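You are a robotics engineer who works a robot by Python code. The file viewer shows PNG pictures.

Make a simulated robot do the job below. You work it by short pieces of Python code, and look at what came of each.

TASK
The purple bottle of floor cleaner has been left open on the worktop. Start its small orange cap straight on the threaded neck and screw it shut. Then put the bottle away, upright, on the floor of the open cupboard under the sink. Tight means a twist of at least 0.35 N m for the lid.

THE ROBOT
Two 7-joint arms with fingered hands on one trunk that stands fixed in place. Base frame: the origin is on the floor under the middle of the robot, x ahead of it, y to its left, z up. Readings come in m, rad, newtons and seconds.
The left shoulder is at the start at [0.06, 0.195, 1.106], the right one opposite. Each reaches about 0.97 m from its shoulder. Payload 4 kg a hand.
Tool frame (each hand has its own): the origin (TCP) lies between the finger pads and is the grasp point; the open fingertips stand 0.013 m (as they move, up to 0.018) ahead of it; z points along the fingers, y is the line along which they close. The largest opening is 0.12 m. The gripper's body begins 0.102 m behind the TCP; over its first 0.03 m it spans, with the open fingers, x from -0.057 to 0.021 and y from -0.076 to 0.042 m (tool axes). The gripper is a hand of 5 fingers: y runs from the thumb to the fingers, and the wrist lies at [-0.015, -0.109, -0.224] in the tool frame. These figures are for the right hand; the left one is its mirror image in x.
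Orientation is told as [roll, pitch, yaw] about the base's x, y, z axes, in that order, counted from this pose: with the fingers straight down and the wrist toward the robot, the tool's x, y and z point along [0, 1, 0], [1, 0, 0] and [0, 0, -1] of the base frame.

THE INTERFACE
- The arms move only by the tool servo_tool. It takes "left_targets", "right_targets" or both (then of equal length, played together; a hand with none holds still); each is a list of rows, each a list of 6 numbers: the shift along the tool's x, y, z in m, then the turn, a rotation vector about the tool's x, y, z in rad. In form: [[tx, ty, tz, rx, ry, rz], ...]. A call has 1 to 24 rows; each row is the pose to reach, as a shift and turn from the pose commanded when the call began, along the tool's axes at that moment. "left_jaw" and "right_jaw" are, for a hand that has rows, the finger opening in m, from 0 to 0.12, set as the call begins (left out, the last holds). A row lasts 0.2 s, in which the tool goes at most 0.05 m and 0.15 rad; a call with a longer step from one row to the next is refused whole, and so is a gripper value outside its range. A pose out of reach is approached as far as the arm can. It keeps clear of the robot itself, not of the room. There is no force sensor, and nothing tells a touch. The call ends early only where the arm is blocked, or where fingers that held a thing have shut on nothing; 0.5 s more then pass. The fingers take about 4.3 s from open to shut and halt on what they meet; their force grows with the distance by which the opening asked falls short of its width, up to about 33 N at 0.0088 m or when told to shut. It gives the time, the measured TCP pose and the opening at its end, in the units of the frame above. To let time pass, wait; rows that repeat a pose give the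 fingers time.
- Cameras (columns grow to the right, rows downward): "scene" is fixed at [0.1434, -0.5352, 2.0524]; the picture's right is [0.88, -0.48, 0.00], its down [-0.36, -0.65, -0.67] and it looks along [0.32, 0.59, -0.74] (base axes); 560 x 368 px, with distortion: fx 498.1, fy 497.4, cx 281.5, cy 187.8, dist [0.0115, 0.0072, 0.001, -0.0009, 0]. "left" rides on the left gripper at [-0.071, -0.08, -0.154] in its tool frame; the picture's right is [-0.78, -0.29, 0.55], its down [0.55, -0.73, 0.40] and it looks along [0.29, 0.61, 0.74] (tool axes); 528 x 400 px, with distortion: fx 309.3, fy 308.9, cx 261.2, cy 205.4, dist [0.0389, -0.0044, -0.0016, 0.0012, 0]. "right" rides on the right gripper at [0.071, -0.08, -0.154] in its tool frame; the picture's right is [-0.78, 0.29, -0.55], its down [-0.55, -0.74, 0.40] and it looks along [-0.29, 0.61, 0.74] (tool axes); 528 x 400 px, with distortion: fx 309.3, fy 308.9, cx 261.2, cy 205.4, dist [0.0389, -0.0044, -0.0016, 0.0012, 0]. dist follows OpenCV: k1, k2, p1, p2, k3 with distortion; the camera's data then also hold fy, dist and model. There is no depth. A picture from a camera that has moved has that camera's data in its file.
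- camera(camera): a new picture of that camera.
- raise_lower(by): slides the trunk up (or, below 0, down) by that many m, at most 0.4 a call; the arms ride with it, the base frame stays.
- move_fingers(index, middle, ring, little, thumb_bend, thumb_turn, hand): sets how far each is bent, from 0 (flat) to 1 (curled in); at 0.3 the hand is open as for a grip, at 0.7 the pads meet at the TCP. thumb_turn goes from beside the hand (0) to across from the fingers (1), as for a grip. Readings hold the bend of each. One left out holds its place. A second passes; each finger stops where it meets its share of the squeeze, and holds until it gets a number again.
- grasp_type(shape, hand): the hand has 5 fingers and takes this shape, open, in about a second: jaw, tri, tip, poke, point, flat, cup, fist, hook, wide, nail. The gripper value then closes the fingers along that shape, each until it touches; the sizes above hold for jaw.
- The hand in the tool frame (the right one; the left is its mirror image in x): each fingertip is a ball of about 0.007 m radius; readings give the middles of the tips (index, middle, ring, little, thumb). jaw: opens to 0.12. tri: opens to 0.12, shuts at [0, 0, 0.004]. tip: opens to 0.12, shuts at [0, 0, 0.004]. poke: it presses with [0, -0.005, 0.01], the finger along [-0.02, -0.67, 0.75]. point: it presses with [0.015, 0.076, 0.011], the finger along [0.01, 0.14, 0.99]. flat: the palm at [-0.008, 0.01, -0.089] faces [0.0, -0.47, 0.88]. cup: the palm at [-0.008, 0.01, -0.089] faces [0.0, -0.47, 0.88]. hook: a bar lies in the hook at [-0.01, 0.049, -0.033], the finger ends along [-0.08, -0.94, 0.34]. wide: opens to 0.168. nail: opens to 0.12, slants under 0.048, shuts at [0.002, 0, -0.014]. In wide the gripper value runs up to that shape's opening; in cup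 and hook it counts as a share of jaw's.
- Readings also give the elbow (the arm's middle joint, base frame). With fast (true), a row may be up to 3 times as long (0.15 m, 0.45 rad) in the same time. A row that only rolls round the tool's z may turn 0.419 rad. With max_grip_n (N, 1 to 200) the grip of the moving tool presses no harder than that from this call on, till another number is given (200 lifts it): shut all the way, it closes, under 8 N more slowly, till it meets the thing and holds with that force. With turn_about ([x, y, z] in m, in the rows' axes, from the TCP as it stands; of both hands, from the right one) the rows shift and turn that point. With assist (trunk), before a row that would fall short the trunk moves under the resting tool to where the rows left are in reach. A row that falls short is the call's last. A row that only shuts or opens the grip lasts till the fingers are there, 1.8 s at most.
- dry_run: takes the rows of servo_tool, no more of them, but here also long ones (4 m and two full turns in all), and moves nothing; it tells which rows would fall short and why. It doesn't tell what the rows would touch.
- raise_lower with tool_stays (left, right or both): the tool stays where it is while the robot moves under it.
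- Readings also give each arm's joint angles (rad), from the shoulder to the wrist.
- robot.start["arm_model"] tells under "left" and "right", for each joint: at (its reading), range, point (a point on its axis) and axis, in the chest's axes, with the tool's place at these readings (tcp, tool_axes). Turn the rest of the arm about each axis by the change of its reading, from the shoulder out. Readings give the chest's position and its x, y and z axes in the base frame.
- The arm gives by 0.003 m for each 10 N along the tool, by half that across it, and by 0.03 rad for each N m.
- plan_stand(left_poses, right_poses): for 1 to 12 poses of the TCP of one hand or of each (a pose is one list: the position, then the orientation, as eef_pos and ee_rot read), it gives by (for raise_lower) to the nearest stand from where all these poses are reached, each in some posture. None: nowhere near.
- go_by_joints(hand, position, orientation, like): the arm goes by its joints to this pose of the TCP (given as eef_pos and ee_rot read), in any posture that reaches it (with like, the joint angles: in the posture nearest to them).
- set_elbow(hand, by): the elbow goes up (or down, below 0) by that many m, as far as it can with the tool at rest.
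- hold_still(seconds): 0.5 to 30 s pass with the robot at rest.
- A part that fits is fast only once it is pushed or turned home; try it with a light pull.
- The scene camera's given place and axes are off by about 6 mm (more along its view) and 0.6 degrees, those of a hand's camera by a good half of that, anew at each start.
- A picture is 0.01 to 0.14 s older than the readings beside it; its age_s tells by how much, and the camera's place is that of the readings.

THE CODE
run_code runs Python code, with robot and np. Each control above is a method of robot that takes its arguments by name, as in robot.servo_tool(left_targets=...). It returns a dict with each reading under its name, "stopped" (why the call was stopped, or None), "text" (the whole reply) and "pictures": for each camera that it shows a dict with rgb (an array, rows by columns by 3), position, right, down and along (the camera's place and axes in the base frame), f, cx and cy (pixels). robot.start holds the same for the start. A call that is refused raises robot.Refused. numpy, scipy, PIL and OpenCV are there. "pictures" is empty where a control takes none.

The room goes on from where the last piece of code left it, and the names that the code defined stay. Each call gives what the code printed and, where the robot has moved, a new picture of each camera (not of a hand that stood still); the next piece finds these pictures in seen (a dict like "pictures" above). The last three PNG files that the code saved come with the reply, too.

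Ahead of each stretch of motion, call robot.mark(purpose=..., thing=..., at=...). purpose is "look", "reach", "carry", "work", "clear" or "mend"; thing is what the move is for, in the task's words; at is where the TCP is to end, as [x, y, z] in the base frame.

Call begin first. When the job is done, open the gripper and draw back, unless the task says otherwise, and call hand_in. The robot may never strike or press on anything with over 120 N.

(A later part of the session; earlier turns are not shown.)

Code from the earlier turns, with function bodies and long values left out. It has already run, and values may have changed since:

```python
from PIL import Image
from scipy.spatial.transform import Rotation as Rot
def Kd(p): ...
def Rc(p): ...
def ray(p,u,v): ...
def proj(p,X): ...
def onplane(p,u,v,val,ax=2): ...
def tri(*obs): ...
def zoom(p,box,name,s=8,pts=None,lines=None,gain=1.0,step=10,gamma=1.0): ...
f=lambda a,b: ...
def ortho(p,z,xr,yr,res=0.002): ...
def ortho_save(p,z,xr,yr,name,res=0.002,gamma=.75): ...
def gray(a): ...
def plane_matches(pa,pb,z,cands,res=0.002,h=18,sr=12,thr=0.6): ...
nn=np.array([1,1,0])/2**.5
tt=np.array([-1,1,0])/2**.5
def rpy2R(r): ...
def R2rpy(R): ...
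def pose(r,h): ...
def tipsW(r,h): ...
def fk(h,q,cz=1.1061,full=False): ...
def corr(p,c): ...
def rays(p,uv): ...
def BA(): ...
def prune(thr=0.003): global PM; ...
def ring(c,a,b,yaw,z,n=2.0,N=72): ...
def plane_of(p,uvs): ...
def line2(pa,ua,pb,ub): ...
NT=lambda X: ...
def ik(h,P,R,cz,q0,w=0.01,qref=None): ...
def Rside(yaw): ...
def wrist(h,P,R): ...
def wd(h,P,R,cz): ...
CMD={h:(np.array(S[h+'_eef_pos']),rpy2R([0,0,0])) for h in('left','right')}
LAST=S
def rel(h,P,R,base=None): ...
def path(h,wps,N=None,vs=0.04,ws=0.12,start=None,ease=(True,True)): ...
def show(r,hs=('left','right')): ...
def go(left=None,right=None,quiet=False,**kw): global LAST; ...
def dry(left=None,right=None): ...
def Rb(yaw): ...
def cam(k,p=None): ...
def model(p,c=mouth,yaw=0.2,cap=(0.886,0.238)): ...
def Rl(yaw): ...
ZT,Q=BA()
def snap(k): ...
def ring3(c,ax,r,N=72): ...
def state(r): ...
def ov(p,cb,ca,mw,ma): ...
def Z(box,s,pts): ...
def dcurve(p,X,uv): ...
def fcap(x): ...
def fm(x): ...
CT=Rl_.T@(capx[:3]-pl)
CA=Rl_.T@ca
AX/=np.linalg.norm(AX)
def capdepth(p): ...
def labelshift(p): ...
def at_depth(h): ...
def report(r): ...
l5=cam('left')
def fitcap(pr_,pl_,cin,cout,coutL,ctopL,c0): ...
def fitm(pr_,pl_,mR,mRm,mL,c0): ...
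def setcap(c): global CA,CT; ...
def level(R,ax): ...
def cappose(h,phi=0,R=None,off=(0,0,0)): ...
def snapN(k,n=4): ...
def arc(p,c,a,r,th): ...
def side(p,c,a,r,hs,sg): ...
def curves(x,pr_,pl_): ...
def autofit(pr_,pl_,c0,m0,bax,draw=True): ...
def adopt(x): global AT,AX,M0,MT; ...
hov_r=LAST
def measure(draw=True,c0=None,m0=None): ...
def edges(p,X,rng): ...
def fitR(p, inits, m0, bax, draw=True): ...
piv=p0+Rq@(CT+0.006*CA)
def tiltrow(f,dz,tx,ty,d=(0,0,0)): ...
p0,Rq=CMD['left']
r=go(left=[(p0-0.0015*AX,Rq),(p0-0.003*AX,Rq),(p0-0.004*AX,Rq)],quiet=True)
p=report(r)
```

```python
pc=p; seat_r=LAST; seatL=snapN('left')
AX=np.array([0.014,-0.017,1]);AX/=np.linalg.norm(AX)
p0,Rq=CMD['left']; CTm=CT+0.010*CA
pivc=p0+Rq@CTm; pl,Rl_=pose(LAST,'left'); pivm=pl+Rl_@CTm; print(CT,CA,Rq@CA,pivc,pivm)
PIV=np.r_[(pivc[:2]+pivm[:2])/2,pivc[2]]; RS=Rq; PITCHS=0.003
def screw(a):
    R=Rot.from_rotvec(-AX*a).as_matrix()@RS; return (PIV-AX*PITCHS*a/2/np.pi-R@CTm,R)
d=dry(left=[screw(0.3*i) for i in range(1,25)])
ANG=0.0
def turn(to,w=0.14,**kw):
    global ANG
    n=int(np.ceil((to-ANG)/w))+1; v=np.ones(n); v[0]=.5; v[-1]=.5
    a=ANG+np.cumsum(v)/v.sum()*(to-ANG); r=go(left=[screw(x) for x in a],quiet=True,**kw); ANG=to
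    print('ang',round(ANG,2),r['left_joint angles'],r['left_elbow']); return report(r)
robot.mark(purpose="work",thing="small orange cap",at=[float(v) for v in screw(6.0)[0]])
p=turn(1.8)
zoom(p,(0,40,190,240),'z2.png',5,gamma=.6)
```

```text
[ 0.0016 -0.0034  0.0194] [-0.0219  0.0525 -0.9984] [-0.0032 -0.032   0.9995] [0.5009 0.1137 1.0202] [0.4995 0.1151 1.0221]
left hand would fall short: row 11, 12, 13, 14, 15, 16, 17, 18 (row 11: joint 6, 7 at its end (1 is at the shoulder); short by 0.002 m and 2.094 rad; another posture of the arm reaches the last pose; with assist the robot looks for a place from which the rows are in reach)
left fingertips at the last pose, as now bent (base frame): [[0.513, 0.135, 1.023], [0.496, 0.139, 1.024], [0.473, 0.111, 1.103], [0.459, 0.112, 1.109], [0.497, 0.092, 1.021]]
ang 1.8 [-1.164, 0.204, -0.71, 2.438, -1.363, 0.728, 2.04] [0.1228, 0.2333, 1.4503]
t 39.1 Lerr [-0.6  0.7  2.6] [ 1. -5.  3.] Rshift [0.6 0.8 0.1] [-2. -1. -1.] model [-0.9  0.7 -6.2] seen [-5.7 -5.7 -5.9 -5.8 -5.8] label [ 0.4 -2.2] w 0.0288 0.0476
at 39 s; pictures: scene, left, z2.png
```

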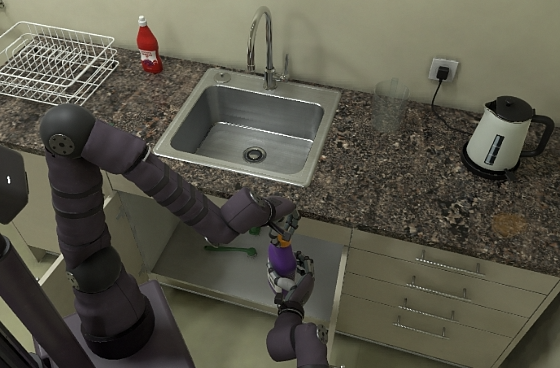

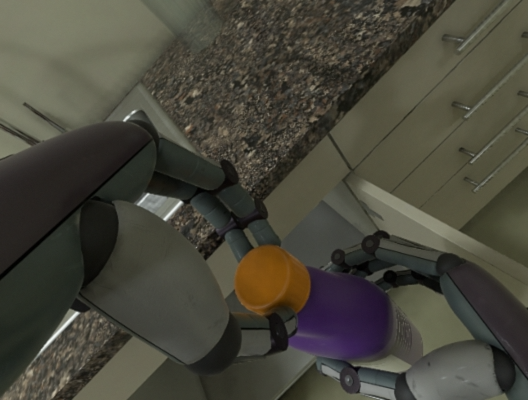

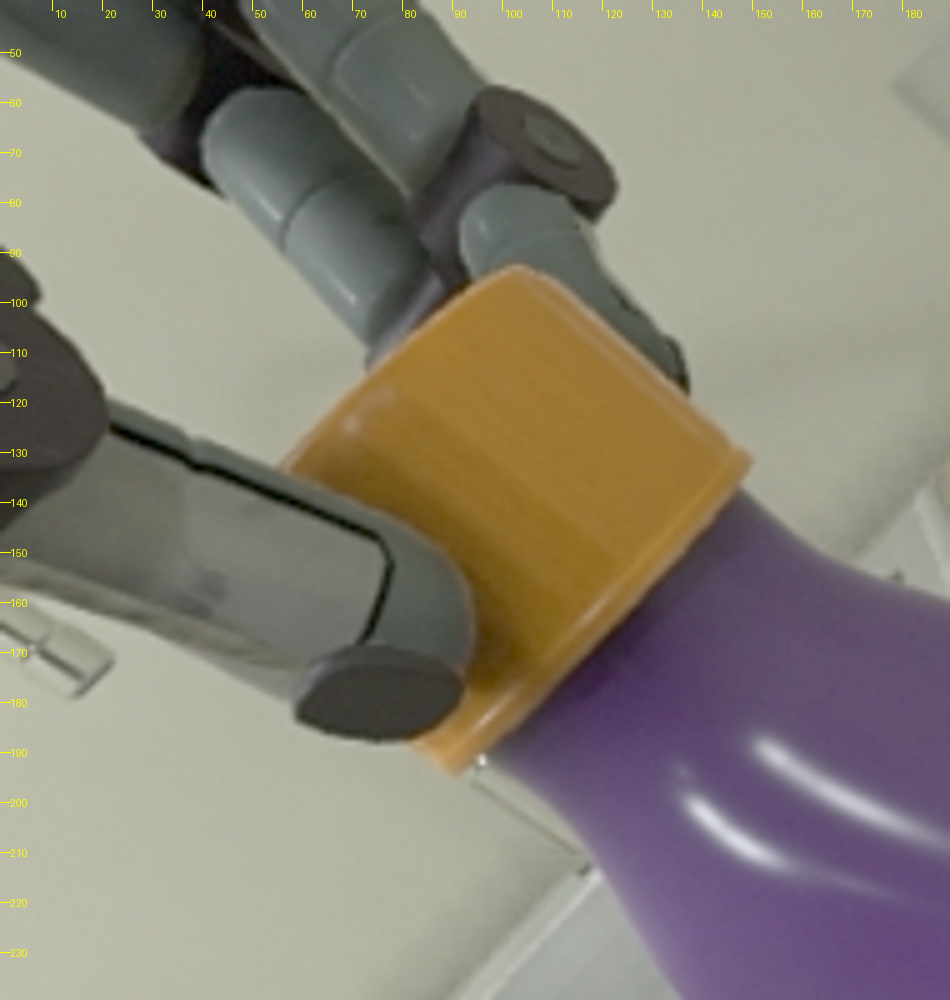

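```python
d=dry(left=[screw(ANG+0.14*i) for i in range(1,25)])
d=dry(left=[screw(ANG+0.22*i) for i in range(1,25)])
q=np.array(LAST['left_joint angles'])
for a in np.arange(1.8,7.6,0.3):
    q,e1,e2=ik('left',*screw(a),1.105,q,w=0.02); P,R,pts,ax=fk('left',q,1.105,True); print(round(a,1),q.round(2),pts[3].round(2),round(e1,4),round(e2,3))
```

```text
left hand would fall short: row 23, 24 (row 23: joint 6, 7 at its end (1 is at the shoulder); short by 0.001 m and 0.384 rad; another posture of the arm reaches the last pose; with assist the robot looks for a place from which the rows are in reach)
left fingertips at the last pose, as now bent (base frame): [[0.475, 0.118, 1.024], [0.48, 0.101, 1.024], [0.515, 0.09, 1.103], [0.52, 0.077, 1.108], [0.521, 0.123, 1.022]]
left hand would fall short: row 15, 16 (row 15: joint 6, 7 at its end (1 is at the shoulder); short by 0.002 m and 0.297 rad; another posture of the arm reaches the last pose; with assist the robot looks for a place from which the rows are in reach)
left fingertips at the last pose, as now bent (base frame): [[0.511, 0.137, 1.023], [0.493, 0.138, 1.024], [0.473, 0.108, 1.103], [0.459, 0.107, 1.109], [0.499, 0.092, 1.021]]
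1.8 [-1.16  0.22 -0.71  2.43 -1.36  0.71  2.03] [0.13 0.23 1.45] 0.0 0.0
2.1 [-1.1   0.13 -0.75  2.48 -1.55  0.52  1.86] [0.12 0.26 1.45] 0.0001 0.0
2.4 [-1.04  0.07 -0.79  2.48 -1.64  0.3   1.6 ] [0.11 0.28 1.44] 0.0001 0.0
2.7 [-0.87  0.07 -0.62  2.44 -1.15  0.14  0.88] [0.11 0.29 1.44] 0.0012 0.006
3.0 [-1.15  0.2  -1.22  2.35 -2.16 -0.4   1.5 ] [0.13 0.26 1.45] 0.0009 0.002
3.3 [-1.    0.28 -1.16  2.24 -2.21 -0.69  1.29] [0.15 0.24 1.45] 0.0001 0.0
3.6 [-0.87  0.38 -1.09  2.11 -2.28 -0.96  1.11] [0.18 0.22 1.44] 0.0001 0.0
3.9 [-0.77  0.48 -1.03  1.98 -2.37 -1.2   0.94] [0.21 0.2  1.43] 0.0001 0.0
4.2 [-0.7   0.56 -0.97  1.84 -2.47 -1.39  0.77] [0.24 0.19 1.41] 0.0001 0.0
4.5 [-0.65  0.64 -0.91  1.71 -2.58 -1.55  0.6 ] [0.26 0.18 1.4 ] 0.0 0.0
4.8 [-0.62  0.7  -0.86  1.6  -2.71 -1.68  0.42] [0.28 0.17 1.39] 0.0 0.0
5.1 [-0.65  0.76 -0.85  1.51 -2.84 -1.77  0.21] [0.28 0.15 1.38] 0.0 0.0
5.4 [-0.84  0.92 -1.14  1.49 -2.84 -1.86 -0.19] [0.28 0.08 1.36] 0.0001 0.0
5.7 [-1.    1.09 -1.38  1.5  -2.84 -1.87 -0.6 ] [0.26 0.02 1.34] 0.0001 0.0
6.0 [-1.12  1.23 -1.55  1.56 -2.84 -1.8  -0.96] [ 0.24 -0.03  1.31] 0.0001 0.0
6.3 [-1.23  1.32 -1.65  1.65 -2.84 -1.66 -1.26] [ 0.21 -0.06  1.3 ] 0.0001 0.0
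6.6 [-1.33  1.36 -1.69  1.75 -2.84 -1.47 -1.52] [ 0.18 -0.08  1.29] 0.0001 0.0
6.9 [-1.44  1.34 -1.7   1.88 -2.84 -1.24 -1.74] [ 0.14 -0.09  1.3 ] 0.0001 0.0
7.2 [-1.53  1.28 -1.7   2.01 -2.84 -1.   -1.97] [ 0.11 -0.08  1.32] 0.0001 0.0
7.5 [-1.6   1.17 -1.69  2.13 -2.84 -0.75 -2.21] [ 0.09 -0.06  1.35] 0.0001 0.0
at 39 s; pictures: scene
```

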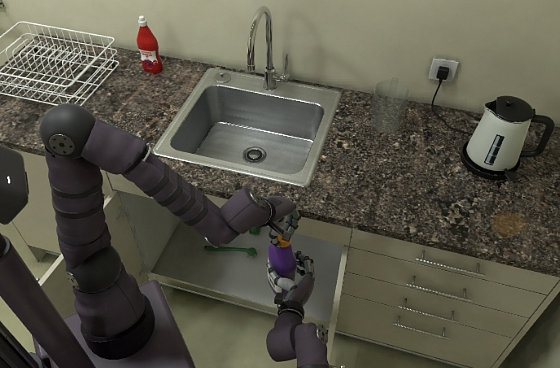

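```python
PITCHS=0.0035
p=turn(3.6,w=0.1)
zoom(p,(0,40,190,240),'z2.png',5,gamma=.6)
d=dry(left=[screw(ANG+0.16*i) for i in range(1,25)])
```

```text
ang 3.6 [-0.15, 0.251, 0.026, 1.901, 0.384, 0.833, -1.365] [0.182, 0.2917, 1.4218]
t 43.5 Lerr [0.4 0.6 2.3] [-1. -1.  2.] Rshift [0.5 0.9 0.1] [-4. -5. -1.] model [ 0.1  0.4 -7.7] seen [-7.  -7.1 -7.  -6.9 -6.6] label [ 0.6 -3.6] w 0.0292 0.0476
left hand would fall short: row 19 (row 19: joint 6, 7 at its end (1 is at the shoulder); short by 0.002 m and 0.07 rad; another posture of the arm reaches the last pose; with assist the robot looks for a place from which the rows are in reach)
left fingertips at the last pose, as now bent (base frame): [[0.518, 0.131, 1.022], [0.501, 0.139, 1.023], [0.473, 0.118, 1.103], [0.46, 0.122, 1.108], [0.492, 0.093, 1.02]]
at 44 s; pictures: scene, left, z2.png
```

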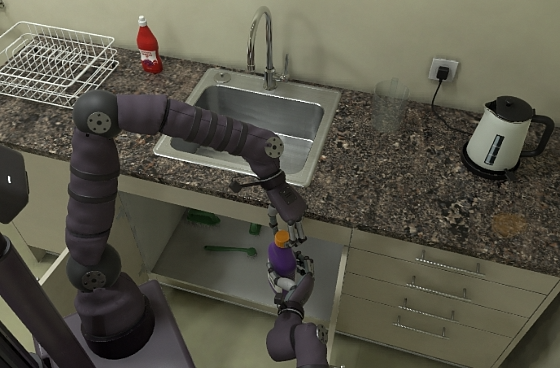

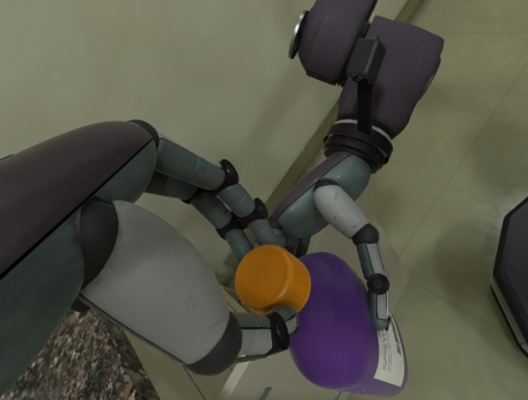

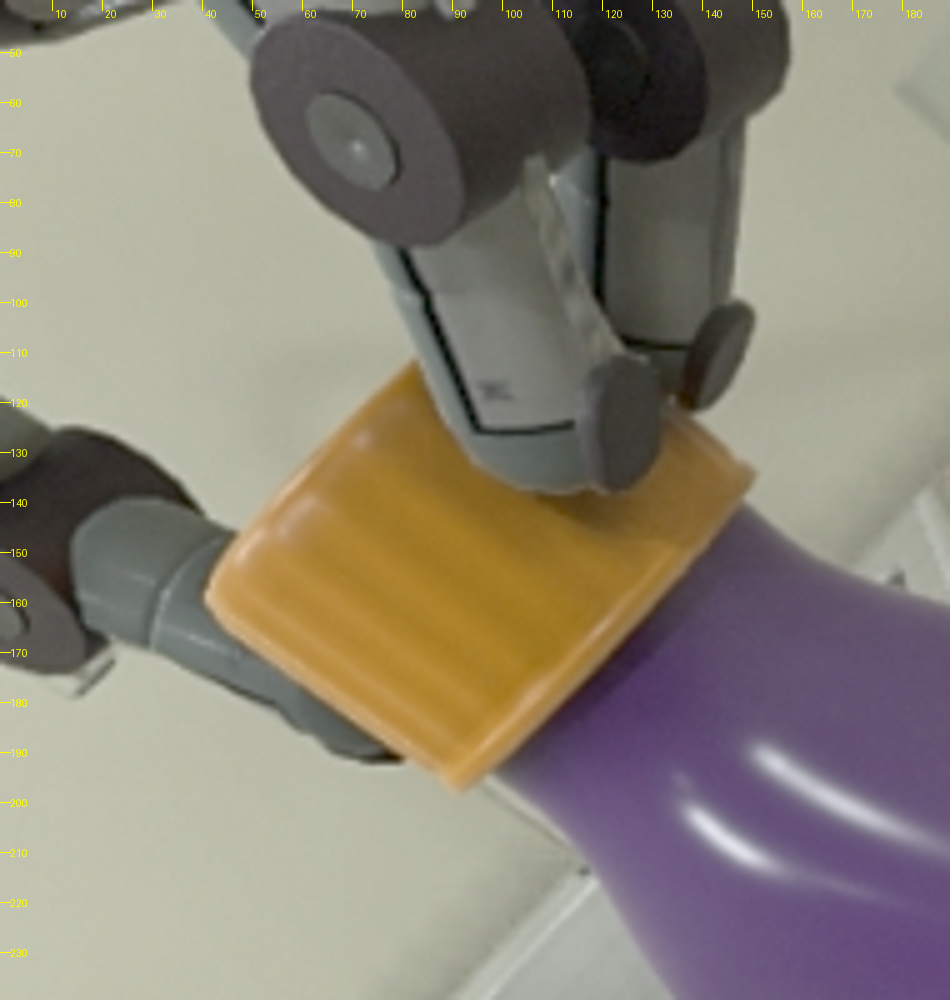

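```python
def twist(r):
    return Rot.from_matrix(pose(r,'left')[1]@CMD['left'][1].T).as_rotvec()@AX, Rot.from_matrix(pose(r,'right')[1]@pose(hov_r,'right')[1].T).as_rotvec()@AX
p36=p; ls0=labelshift(p)
for to in(4.7,5.3,5.85,6.35):
    if 'every row' not in robot.dry_run(left_targets=[rel('left',*screw(a)) for a in np.linspace(ANG,to,10)[1:]])['text']: print('reach'); break
    p=turn(to,w=0.12); tl,tr=twist(LAST)
    if tl>0.008 or tr<-0.005 or np.linalg.norm(labelshift(p)-ls0)>4: break
print(LAST['left_fingertips'],LAST['right_fingertips'])
Image.fromarray(p['rgb']).resize((1056,800),Image.BICUBIC).save('z2.png')
```

```text
ang 4.7 [-0.084, 0.562, 0.218, 1.522, 0.145, 1.539, -2.007] [0.2754, 0.2643, 1.3746]
t 46.3 Lerr [-0.7  0.6  2.1] [-0. -3. 17.] Rshift [1.1 0.9 0. ] [ -5.  -7. -14.] model [-1.2  0.7 -8.4] seen [-7.4 -7.3 -7.1 -6.9 -6.6] label [ 2.4 -3.2] w 0.0289 0.0474
[[-0.0083, 0.0197, 0.0048], [0.009, 0.0191, 0.0036], [0.0251, -0.0058, -0.0781], [0.0377, -0.0074, -0.0841], [-0.0047, -0.0255, 0.0038]] [[0.0048, 0.0338, 0.0046], [-0.011, 0.0341, 0.0048], [-0.027, 0.0352, 0.0005], [-0.0423, 0.0333, -0.015], [-0.003, -0.0353, 0.0035]]
at 46 s; pictures: scene, left, z2.png
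```

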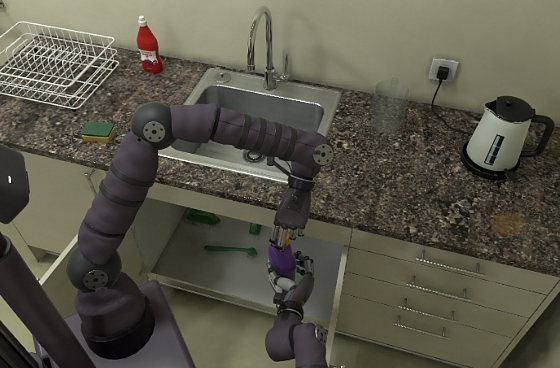

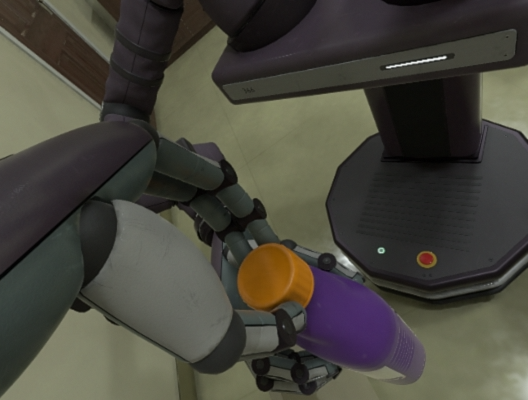

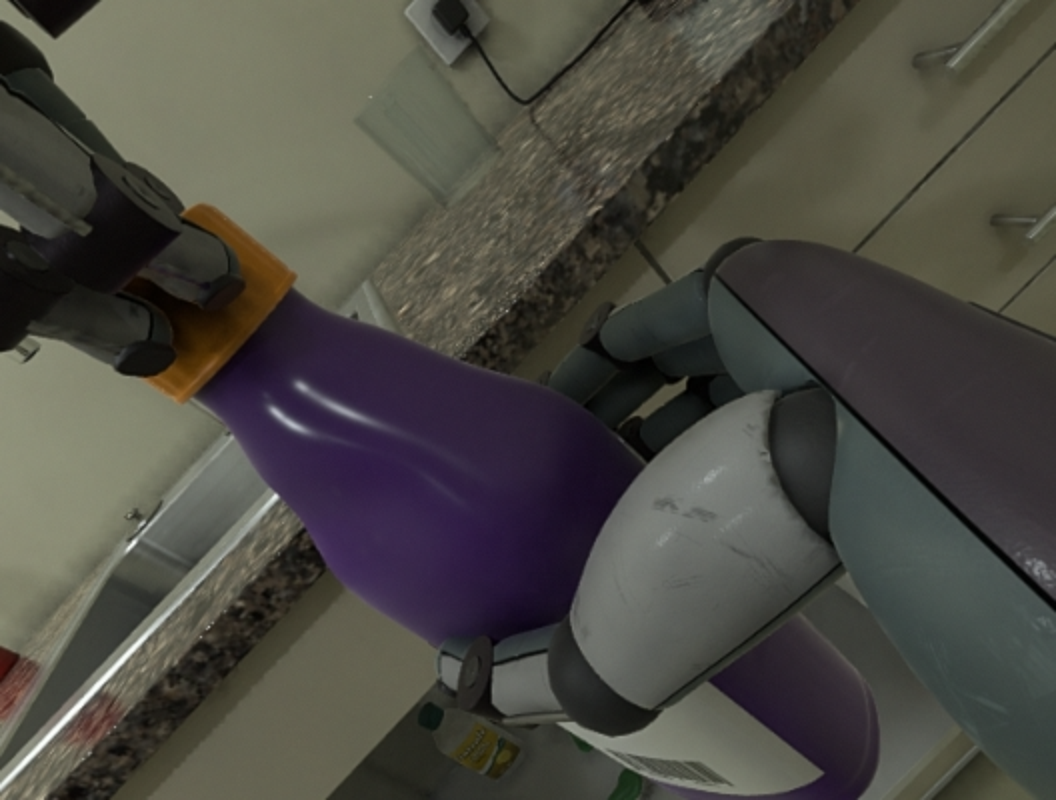

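```python
p47=p; l47=snap('left')
r=go(left=[screw(a) for a in(4.705,4.73,4.78,4.84,4.90,4.95,4.97)],quiet=True,left_jaw=0.0,max_grip_n=27); ANG=4.97
p=report(r); print(np.array(twist(r))/0.03, LAST['left_fingertips'],LAST['right_fingertips'])
l50=snap('left')
zoom(l47,(215,220,335,340),'z1.png',7,gamma=.6); zoom(l50,(215,220,335,340),'z3.png',7,gamma=.6)
Image.fromarray(p['rgb']).resize((1056,800),Image.BICUBIC).save('z2.png')
```

```text
t 48.2 Lerr [1.7 0.7 2.2] [-1. -5. 27.] Rshift [ 1.3 -0.6  0.8] [ -5.  -7. -21.] model [ 1.1  2.3 -9.3] seen [-6.9 -6.9 -6.8 -6.7 -6.5] label [1.1 0.4] w 0.0271 0.0477
[ 0.9183 -0.698 ] [[-0.0082, 0.0208, 0.0057], [0.0101, 0.0193, 0.0035], [0.0251, -0.0058, -0.0781], [0.0377, -0.0074, -0.0841], [-0.0043, -0.0262, 0.004]] [[0.0049, 0.0338, 0.0048], [-0.011, 0.0341, 0.0048], [-0.0266, 0.0338, -0.0001], [-0.0426, 0.0316, -0.015], [-0.0019, -0.035, 0.0039]]
at 48 s; pictures: scene, left, z1.png, z3.png, z2.png
```

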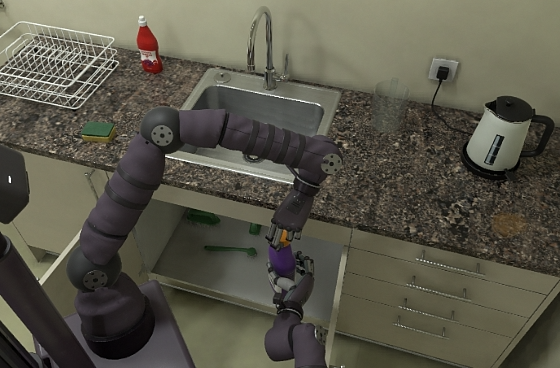

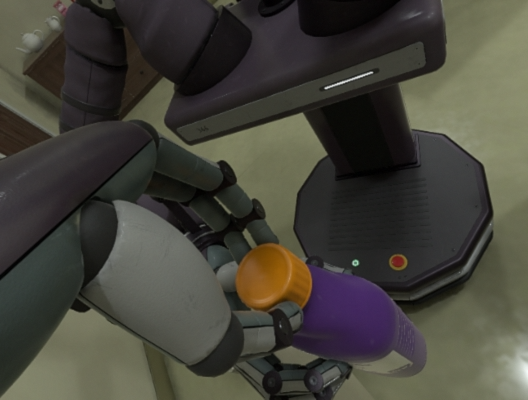

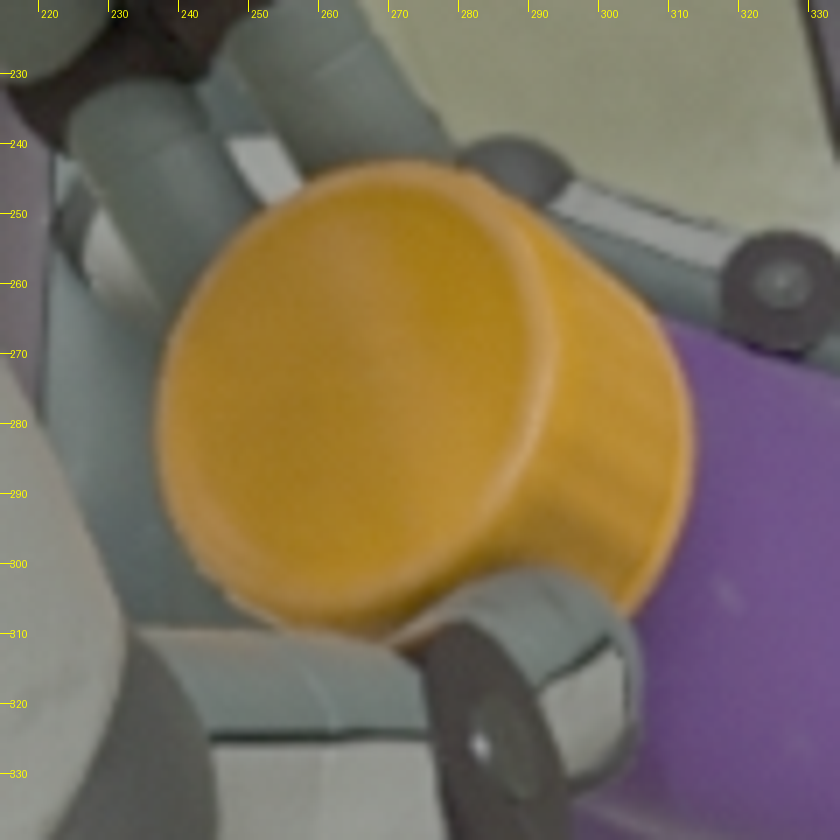

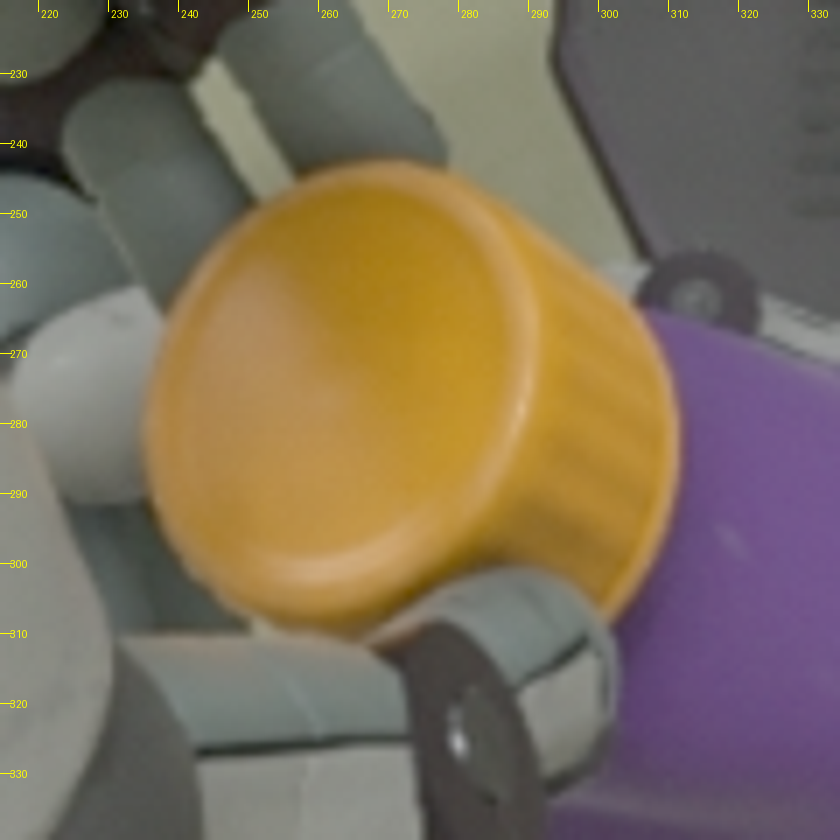

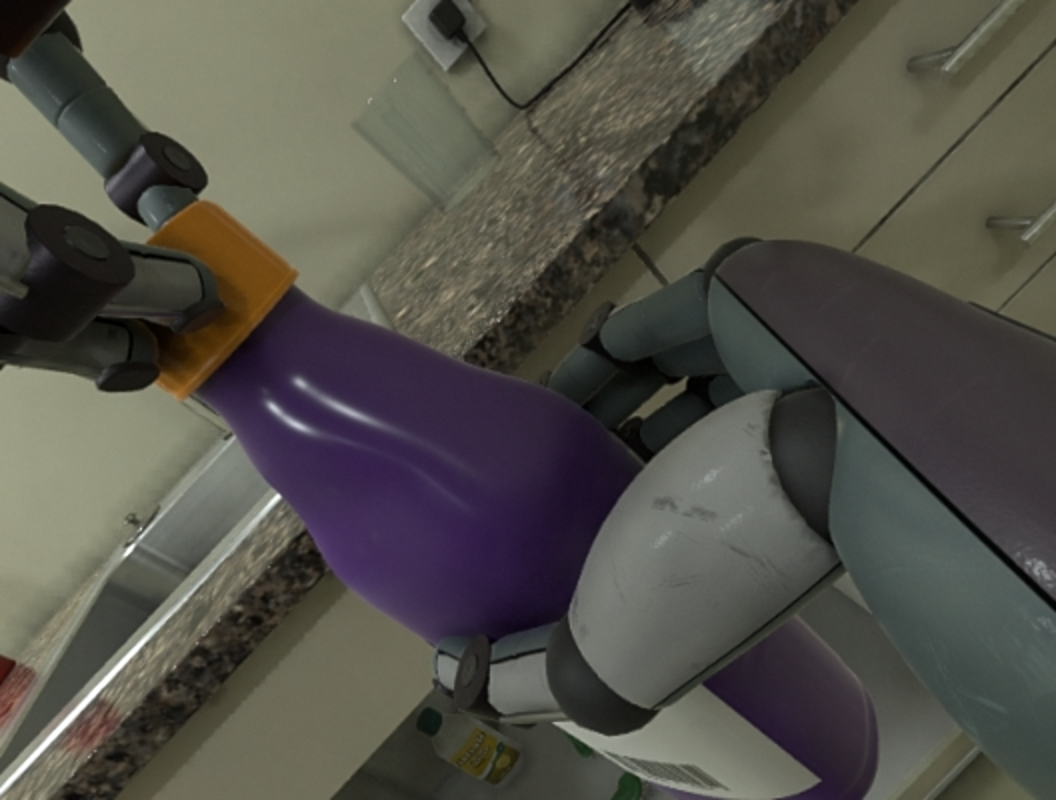

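```python
def W(n,t,z): return n*nn+t*tt+np.array([0,0,z])
YP=-0.28
PREIN=W(0.535,-0.10,0.875)
pL,RLn=CMD['left']; print(R2rpy(RLn))
LPARK=(np.array([0.37,0.25,1.30]),rpy2R([0,0,0.0]))
up=[(pL+[0,0,z],RLn) for z in(0.008,0.03)]
lp=up+path('left',[(pL+[-0.005,0.01,0.12],rpy2R([0,0,-2.15])),([0.44,0.20,1.26],rpy2R([0,0,-1.1])),LPARK],N=21,start=up[-1],ease=(False,True))
rp=[CMD['right']]*7+path('right',[(PREIN,Rb(YP))],N=12); rp+=[rp[-1]]*(len(lp)-len(rp))
st_=np.array([[np.linalg.norm(b[0]-a[0]),Rot.from_matrix(a[1].T@b[1]).magnitude()] for a,b in zip(lp,lp[1:])]); print(st_.max(0))
d=dry(left=lp,right=rp)
q=np.array(LAST['right_joint angles'])
for x in rp[7:19]: q,e1,e2=ik('right',*x,1.105,q,w=0.02)
pts=fk('right',q,1.105,True)[2]; print(q,NT(pts[3]),NT(pts[5]))
for n,t in((0.78,-0.13),(0.80,-0.13),(0.81,-0.14),(0.82,-0.15)):
    P=W(n,t,0.30); print(n,wd('right',P,Rb(YP),0.578),robot.plan_stand(right_poses=[[float(v) for v in np.r_[P,R2rpy(Rb(YP))]]])['text'][:150])
s_=cam('scene')
print('door tip',NT(tri((Q['R0'],128,353),(s_,322,367))[0]),NT(onplane(Q['R0'],128,353,0.74)),NT(onplane(Q['R0'],86.5,361.5,0.10)))
```

```text
[-0.0663 -0.0568 -2.6643]
[0.0255 0.1337]
every row is in reach
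left fingertips at the last pose, as now bent (base frame): [[0.39, 0.243, 1.295], [0.388, 0.261, 1.296], [0.363, 0.275, 1.378], [0.362, 0.289, 1.384], [0.343, 0.248, 1.296]]
right fingertips at the last pose, as now bent (base frame): [[0.482, 0.304, 0.879], [0.483, 0.301, 0.863], [0.48, 0.294, 0.849], [0.474, 0.278, 0.835], [0.416, 0.321, 0.873]]
[ 0.4582  2.0395  1.0938  2.0984 -0.3297 -1.2101 -0.3921] [[ 0.0821 -0.4131  0.9052]] [[ 0.2874 -0.1128  0.899 ]]
0.78 0.6777960752354203 by: None
0.8 0.696347957056244 by: None
0.81 0.7051953120658042 by: None
0.82 0.714213118769719 by: None
door tip [[ 0.2489 -0.4351  0.7547]] [[ 0.2465 -0.435   0.74  ]] [[ 0.2452 -0.4435  0.1   ]]
at 48 s; pictures: scene
```

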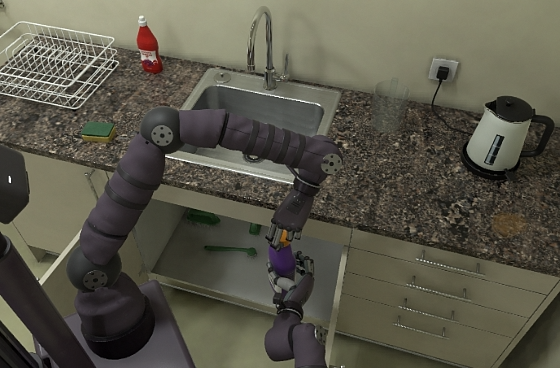

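```python
def ps(h,P,R): return robot.plan_stand(**{h+'_poses':[[float(v) for v in np.r_[P,R2rpy(R)]]]})['text'][:40]
for n in(0.70,0.74,0.76,0.78,0.80):
    print(n,[ps('right',W(n,t,0.303),Rb(YP)) for t in(-0.25,-0.18,-0.12)])
for n in(0.74,0.76,0.78,0.79,0.80,0.81):
    rr=[CMD['right'],CMD['right'],(PREIN,Rb(YP)),(W(0.65,-0.12,0.87),Rb(YP)),(W(n,-0.14,0.86),Rb(YP)),(W(n,-0.14,0.303+0.527),Rb(YP))]
    ll=[lp[6],lp[14]]+[LPARK]*4
    r=robot.dry_run(left_targets=[rel('left',*x) for x in ll],right_targets=[rel('right',*x) for x in rr]); print(n,r['text'].split('\n')[0][:300])
for n in(0.8,0.85,0.9): print('left top grip',n,ps('left',W(n,-0.12,0.168+0.245),rpy2R([0,-0.08,0.5])))
print(LAST['trunk travel left (down, up)'])
```

```text
0.7 ['by: -0.5', 'by: -0.5', 'by: -0.5']
0.74 ['by: -0.5', 'by: -0.5', 'by: -0.5']
0.76 ['by: -0.5', 'by: -0.5', 'by: -0.5']
0.78 ['by: None', 'by: -0.5', 'by: None']
0.8 ['by: None', 'by: None', 'by: None']
0.74 every row is in reach
0.76 every row is in reach
0.78 every row is in reach
0.79 every row is in reach
0.8 every row is in reach
0.81 every row is in reach
left top grip 0.8 by: -0.3
left top grip 0.85 by: -0.4
left top grip 0.9 by: -0.4
[-0.528, 0.062]
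at 48 s; pictures: scene
```

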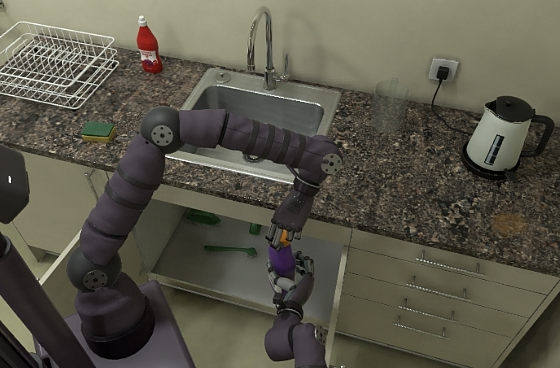

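```python
print('button on own base',tri((l5,321.5,398),(l47,381,250.5),(l50,355.5,263)))
robot.mark(purpose="clear",thing="small orange cap",at=[float(v) for v in LPARK[0]])
r=go(left=[CMD['left']],left_jaw=0.054,quiet=True); p=report(r)
zoom(p,(0,40,190,240),'z2.png',5,gamma=.6)
if r['left_width']>0.048:
    robot.mark(purpose="clear",thing="small orange cap",at=[float(v) for v in LPARK[0]])
    r=go(left=lp,right=rp,left_jaw=0.08)
    print(NT(r['right_elbow']),r['right_fingertips'])
```

```text
button on own base (array([ 0.2209, -0.0562,  0.2643]), [0.0026, 0.0005, 0.0022])
t 49.7 Lerr [-1.8  1.8 -0.6] [ 2. -1. -1.] Rshift [0.1 0.5 0. ] [-1. -2.  7.] model [ -1.8   2.6 -11.3] seen [-5.5 -6.1 -6.2 -6.2 -6.4] label [-1.2  2.6] w 0.0549 0.0475
t 55.4 stopped None chest 1.1037
left [0.3685 0.2509 1.3003] [0.003, -0.004, -0.003] w 0.0807 err [-0.0015  0.0009  0.0003] [ 0.003 -0.004 -0.003] 
   q [0.234, -0.559, 0.485, 1.97, -0.206, 1.098, 0.178] elbow [-0.0901, 0.254, 1.4205]
right [0.4502 0.3082 0.8744] [1.397, 0.001, -0.279] w 0.0473 err [ 0.0012  0.0006 -0.0006] [0.001  0.0008 0.001 ] 
   q [0.478, 2.061, 1.101, 2.101, -0.335, -1.197, -0.419] elbow [0.3432, -0.235, 0.8978]
[[ 0.0765 -0.4088  0.8978]] [[0.0047, 0.0343, 0.0052], [-0.0112, 0.034, 0.0051], [-0.0268, 0.0353, 0.0003], [-0.0427, 0.0335, -0.0142], [-0.0033, -0.0353, 0.0037]]
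at 55 s; pictures: scene, right, left, z2.png
```

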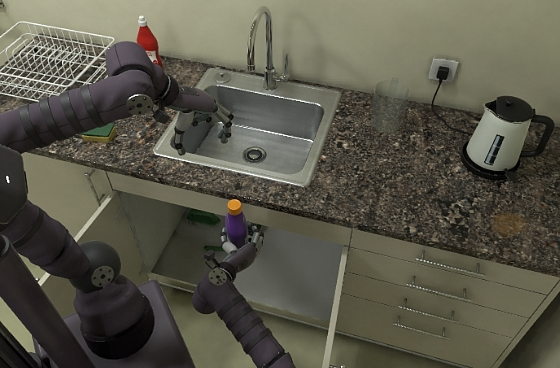

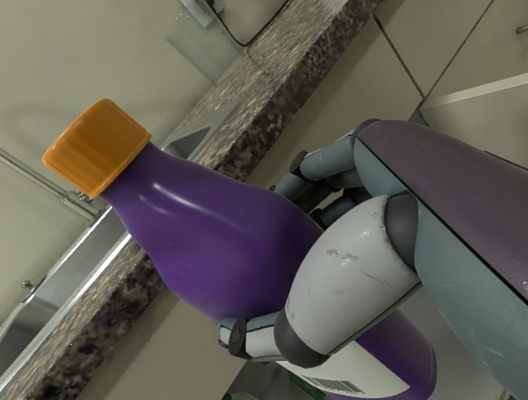

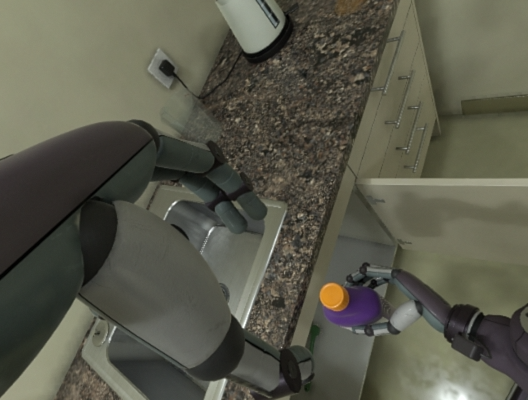

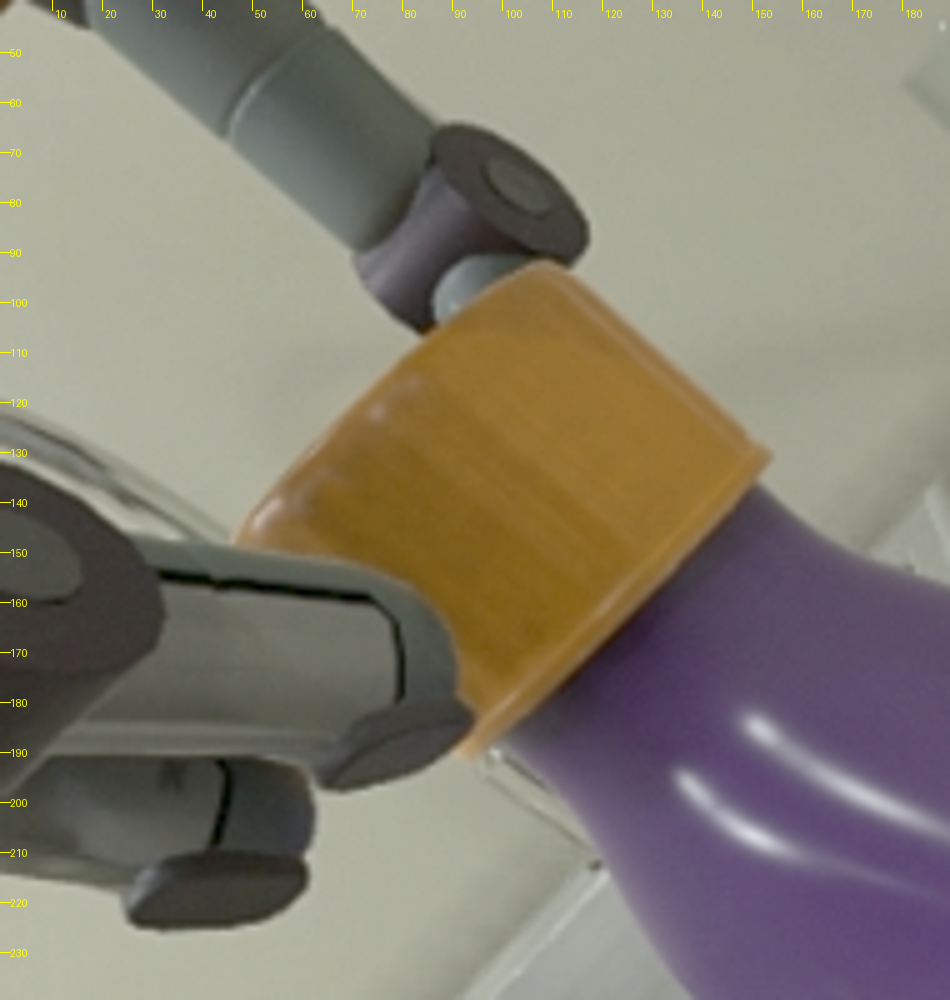

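```python
q=np.array(LAST['right_joint angles']); door=np.array([0.247,-0.435])
def segd(a,b,c):
    t=np.clip((c-a)@(b-a)/((b-a)@(b-a)),0,1); return np.linalg.norm(a+t*(b-a)-c)
for n,t in zip(np.linspace(0.535,0.8,10),[-.1,-.09,-.08,-.08,-.08,-.085,-.09,-.1,-.115,-.13]):
    q,e1,e2=ik('right',W(n,t,0.875),Rb(YP),1.104,q,w=0.02); pts=NT(fk('right',q,1.104,True)[2])
    print(round(n,3),pts[3],pts[5],round(min(segd(pts[3,:2],pts[5,:2],door),segd(pts[4,:2],pts[5,:2],door)),3),q.round(2))
print('tips n',NT(tipsW(LAST,'right'))[:,0],'left tips',NT(tipsW(LAST,'left'))[:,0])
robot.mark(purpose="carry",thing="purple bottle of floor cleaner",at=[float(v) for v in W(0.80,-0.13,0.303)])
def trunk(by):
    global LAST
    z0=LAST['chest position'][2]; t0=LAST['trunk travel left (down, up)'][0]; r=robot.raise_lower(by=by); LAST=r
    dz=by if not r['stopped'] else r['chest position'][2]-z0
    for h in CMD: CMD[h]=(CMD[h][0]+[0,0,dz],CMD[h][1])
    show(r); print(r['trunk travel left (down, up)'],r['text'][:200]); return r
r=trunk(-0.4)
```

```text
0.535 [ 0.0822 -0.4131  0.9042] [ 0.2874 -0.1128  0.899 ] 0.129 [ 0.46  2.04  1.1   2.1  -0.33 -1.21 -0.39]
0.564 [ 0.1086 -0.4005  0.9155] [ 0.3168 -0.1028  0.899 ] 0.125 [ 0.36  2.04  1.13  2.   -0.31 -1.2  -0.36]
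0.594 [ 0.1327 -0.3857  0.9267] [ 0.3462 -0.0928  0.899 ] 0.121 [ 0.26  2.04  1.17  1.89 -0.29 -1.17 -0.33]
0.623 [ 0.1486 -0.3742  0.9351] [ 0.3757 -0.0928  0.899 ] 0.115 [ 0.19  2.04  1.21  1.78 -0.27 -1.12 -0.32]
0.653 [ 0.1641 -0.361   0.9437] [ 0.4051 -0.0928  0.899 ] 0.111 [ 0.12  2.04  1.24  1.66 -0.26 -1.07 -0.3 ]
0.682 [ 0.177  -0.3485  0.9516] [ 0.4346 -0.0978  0.899 ] 0.111 [ 0.06  2.04  1.28  1.54 -0.25 -1.   -0.29]
0.712 [ 0.1902 -0.3335  0.9602] [ 0.464  -0.1028  0.899 ] 0.116 [-0.01  2.04  1.32  1.41 -0.24 -0.92 -0.28]
0.741 [ 0.2025 -0.3182  0.97  ] [ 0.4934 -0.1128  0.899 ] 0.125 [-0.07  2.04  1.36  1.26 -0.23 -0.83 -0.27]
0.771 [ 0.2146 -0.3011  0.9814] [ 0.5228 -0.1278  0.899 ] 0.138 [-0.15  2.03  1.39  1.09 -0.22 -0.73 -0.25]
0.8 [ 0.2282 -0.2758  0.9948] [ 0.5522 -0.1428  0.8991] 0.16 [-0.25  2.02  1.44  0.88 -0.23 -0.61 -0.22]
tips n [0.5581 0.5555 0.5496 0.5338 0.5218] left tips [0.4648 0.4782 0.4481 0.4565 0.4042]
t 60.7 stopped None chest 0.7058
left [0.3679 0.2501 0.9012] [0.003, -0.004, -0.003] w 0.0807 err [-0.0021  0.0001  0.0012] [ 0.003 -0.004 -0.003] 
   q [0.236, -0.557, 0.485, 1.967, -0.208, 1.1, 0.176] elbow [-0.0873, 0.2525, 1.0224]
right [0.4489 0.3081 0.4759] [1.397, 0.001, -0.279] w 0.0476 err [-0.0001  0.0005  0.0009] [0.001  0.0008 0.001 ] 
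   q [0.478, 2.059, 1.101, 2.103, -0.335, -1.197, -0.419] elbow [0.3403, -0.2336, 0.5007]
[-0.128, 0.462] time: 60.7
left_eef_pos: [0.3679, 0.2501, 0.9012]
left_ee_rot: [0.003, -0.004, -0.003]
left_width: 0.0807
left_shape: tri
left_bend: [0.43, 0.43, 0.95, 0.96, 0.43, 0.99]
left_fingertips: [[-0.0088, 0.
at 61 s; pictures: scene, right, left
```

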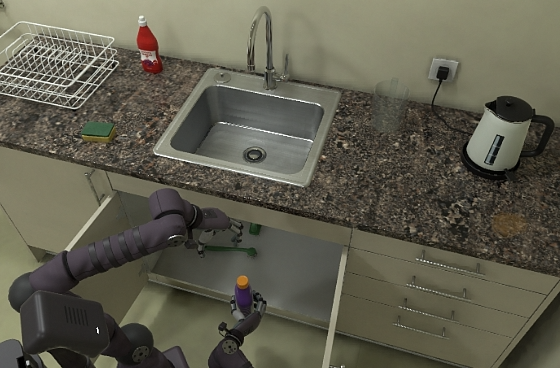

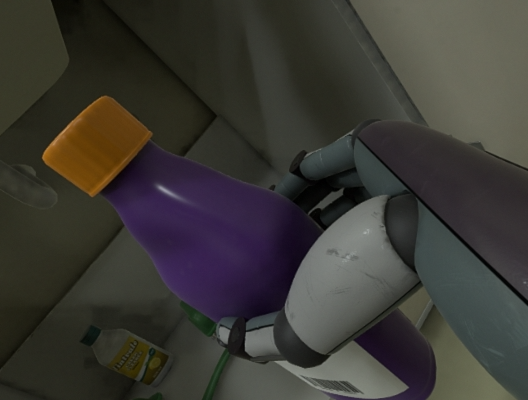

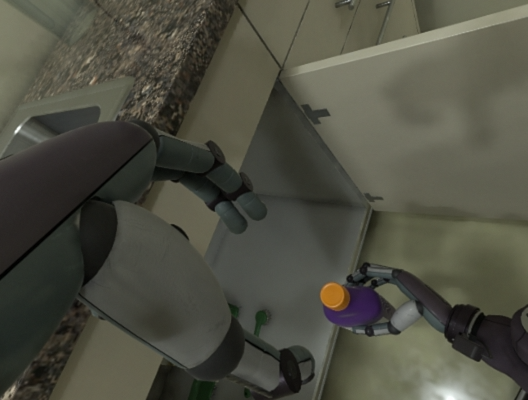

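```python
la=snapN('left'); ra=snapN('right'); sa=snapN('scene'); rd_a=LAST
def seg(a,b,N=30): return np.linspace(a,b,N)
def cup(p,z=0.168,n0=0.688,t0=-0.41):
    return [proj(p,seg(W(n0,t0,z),W(n0,0.1,z))),proj(p,seg(W(n0,t0,z),W(1.2,t0,z))),proj(p,ring(W(0.8,-0.13,0),0.028,0.05,YP,z,2.8))]
zoom(la,(210,150,420,400),'z1.png',5,gamma=.55,lines=cup(la))
zoom(ra,(0,0,528,400),'z2.png',3,gamma=.5,lines=cup(ra),step=20)
zoom(sa,(140,230,350,350),'z3.png',7,gamma=.55,lines=cup(sa))
```

```text
at 61 s; pictures: z1.png, z2.png, z3.png
```

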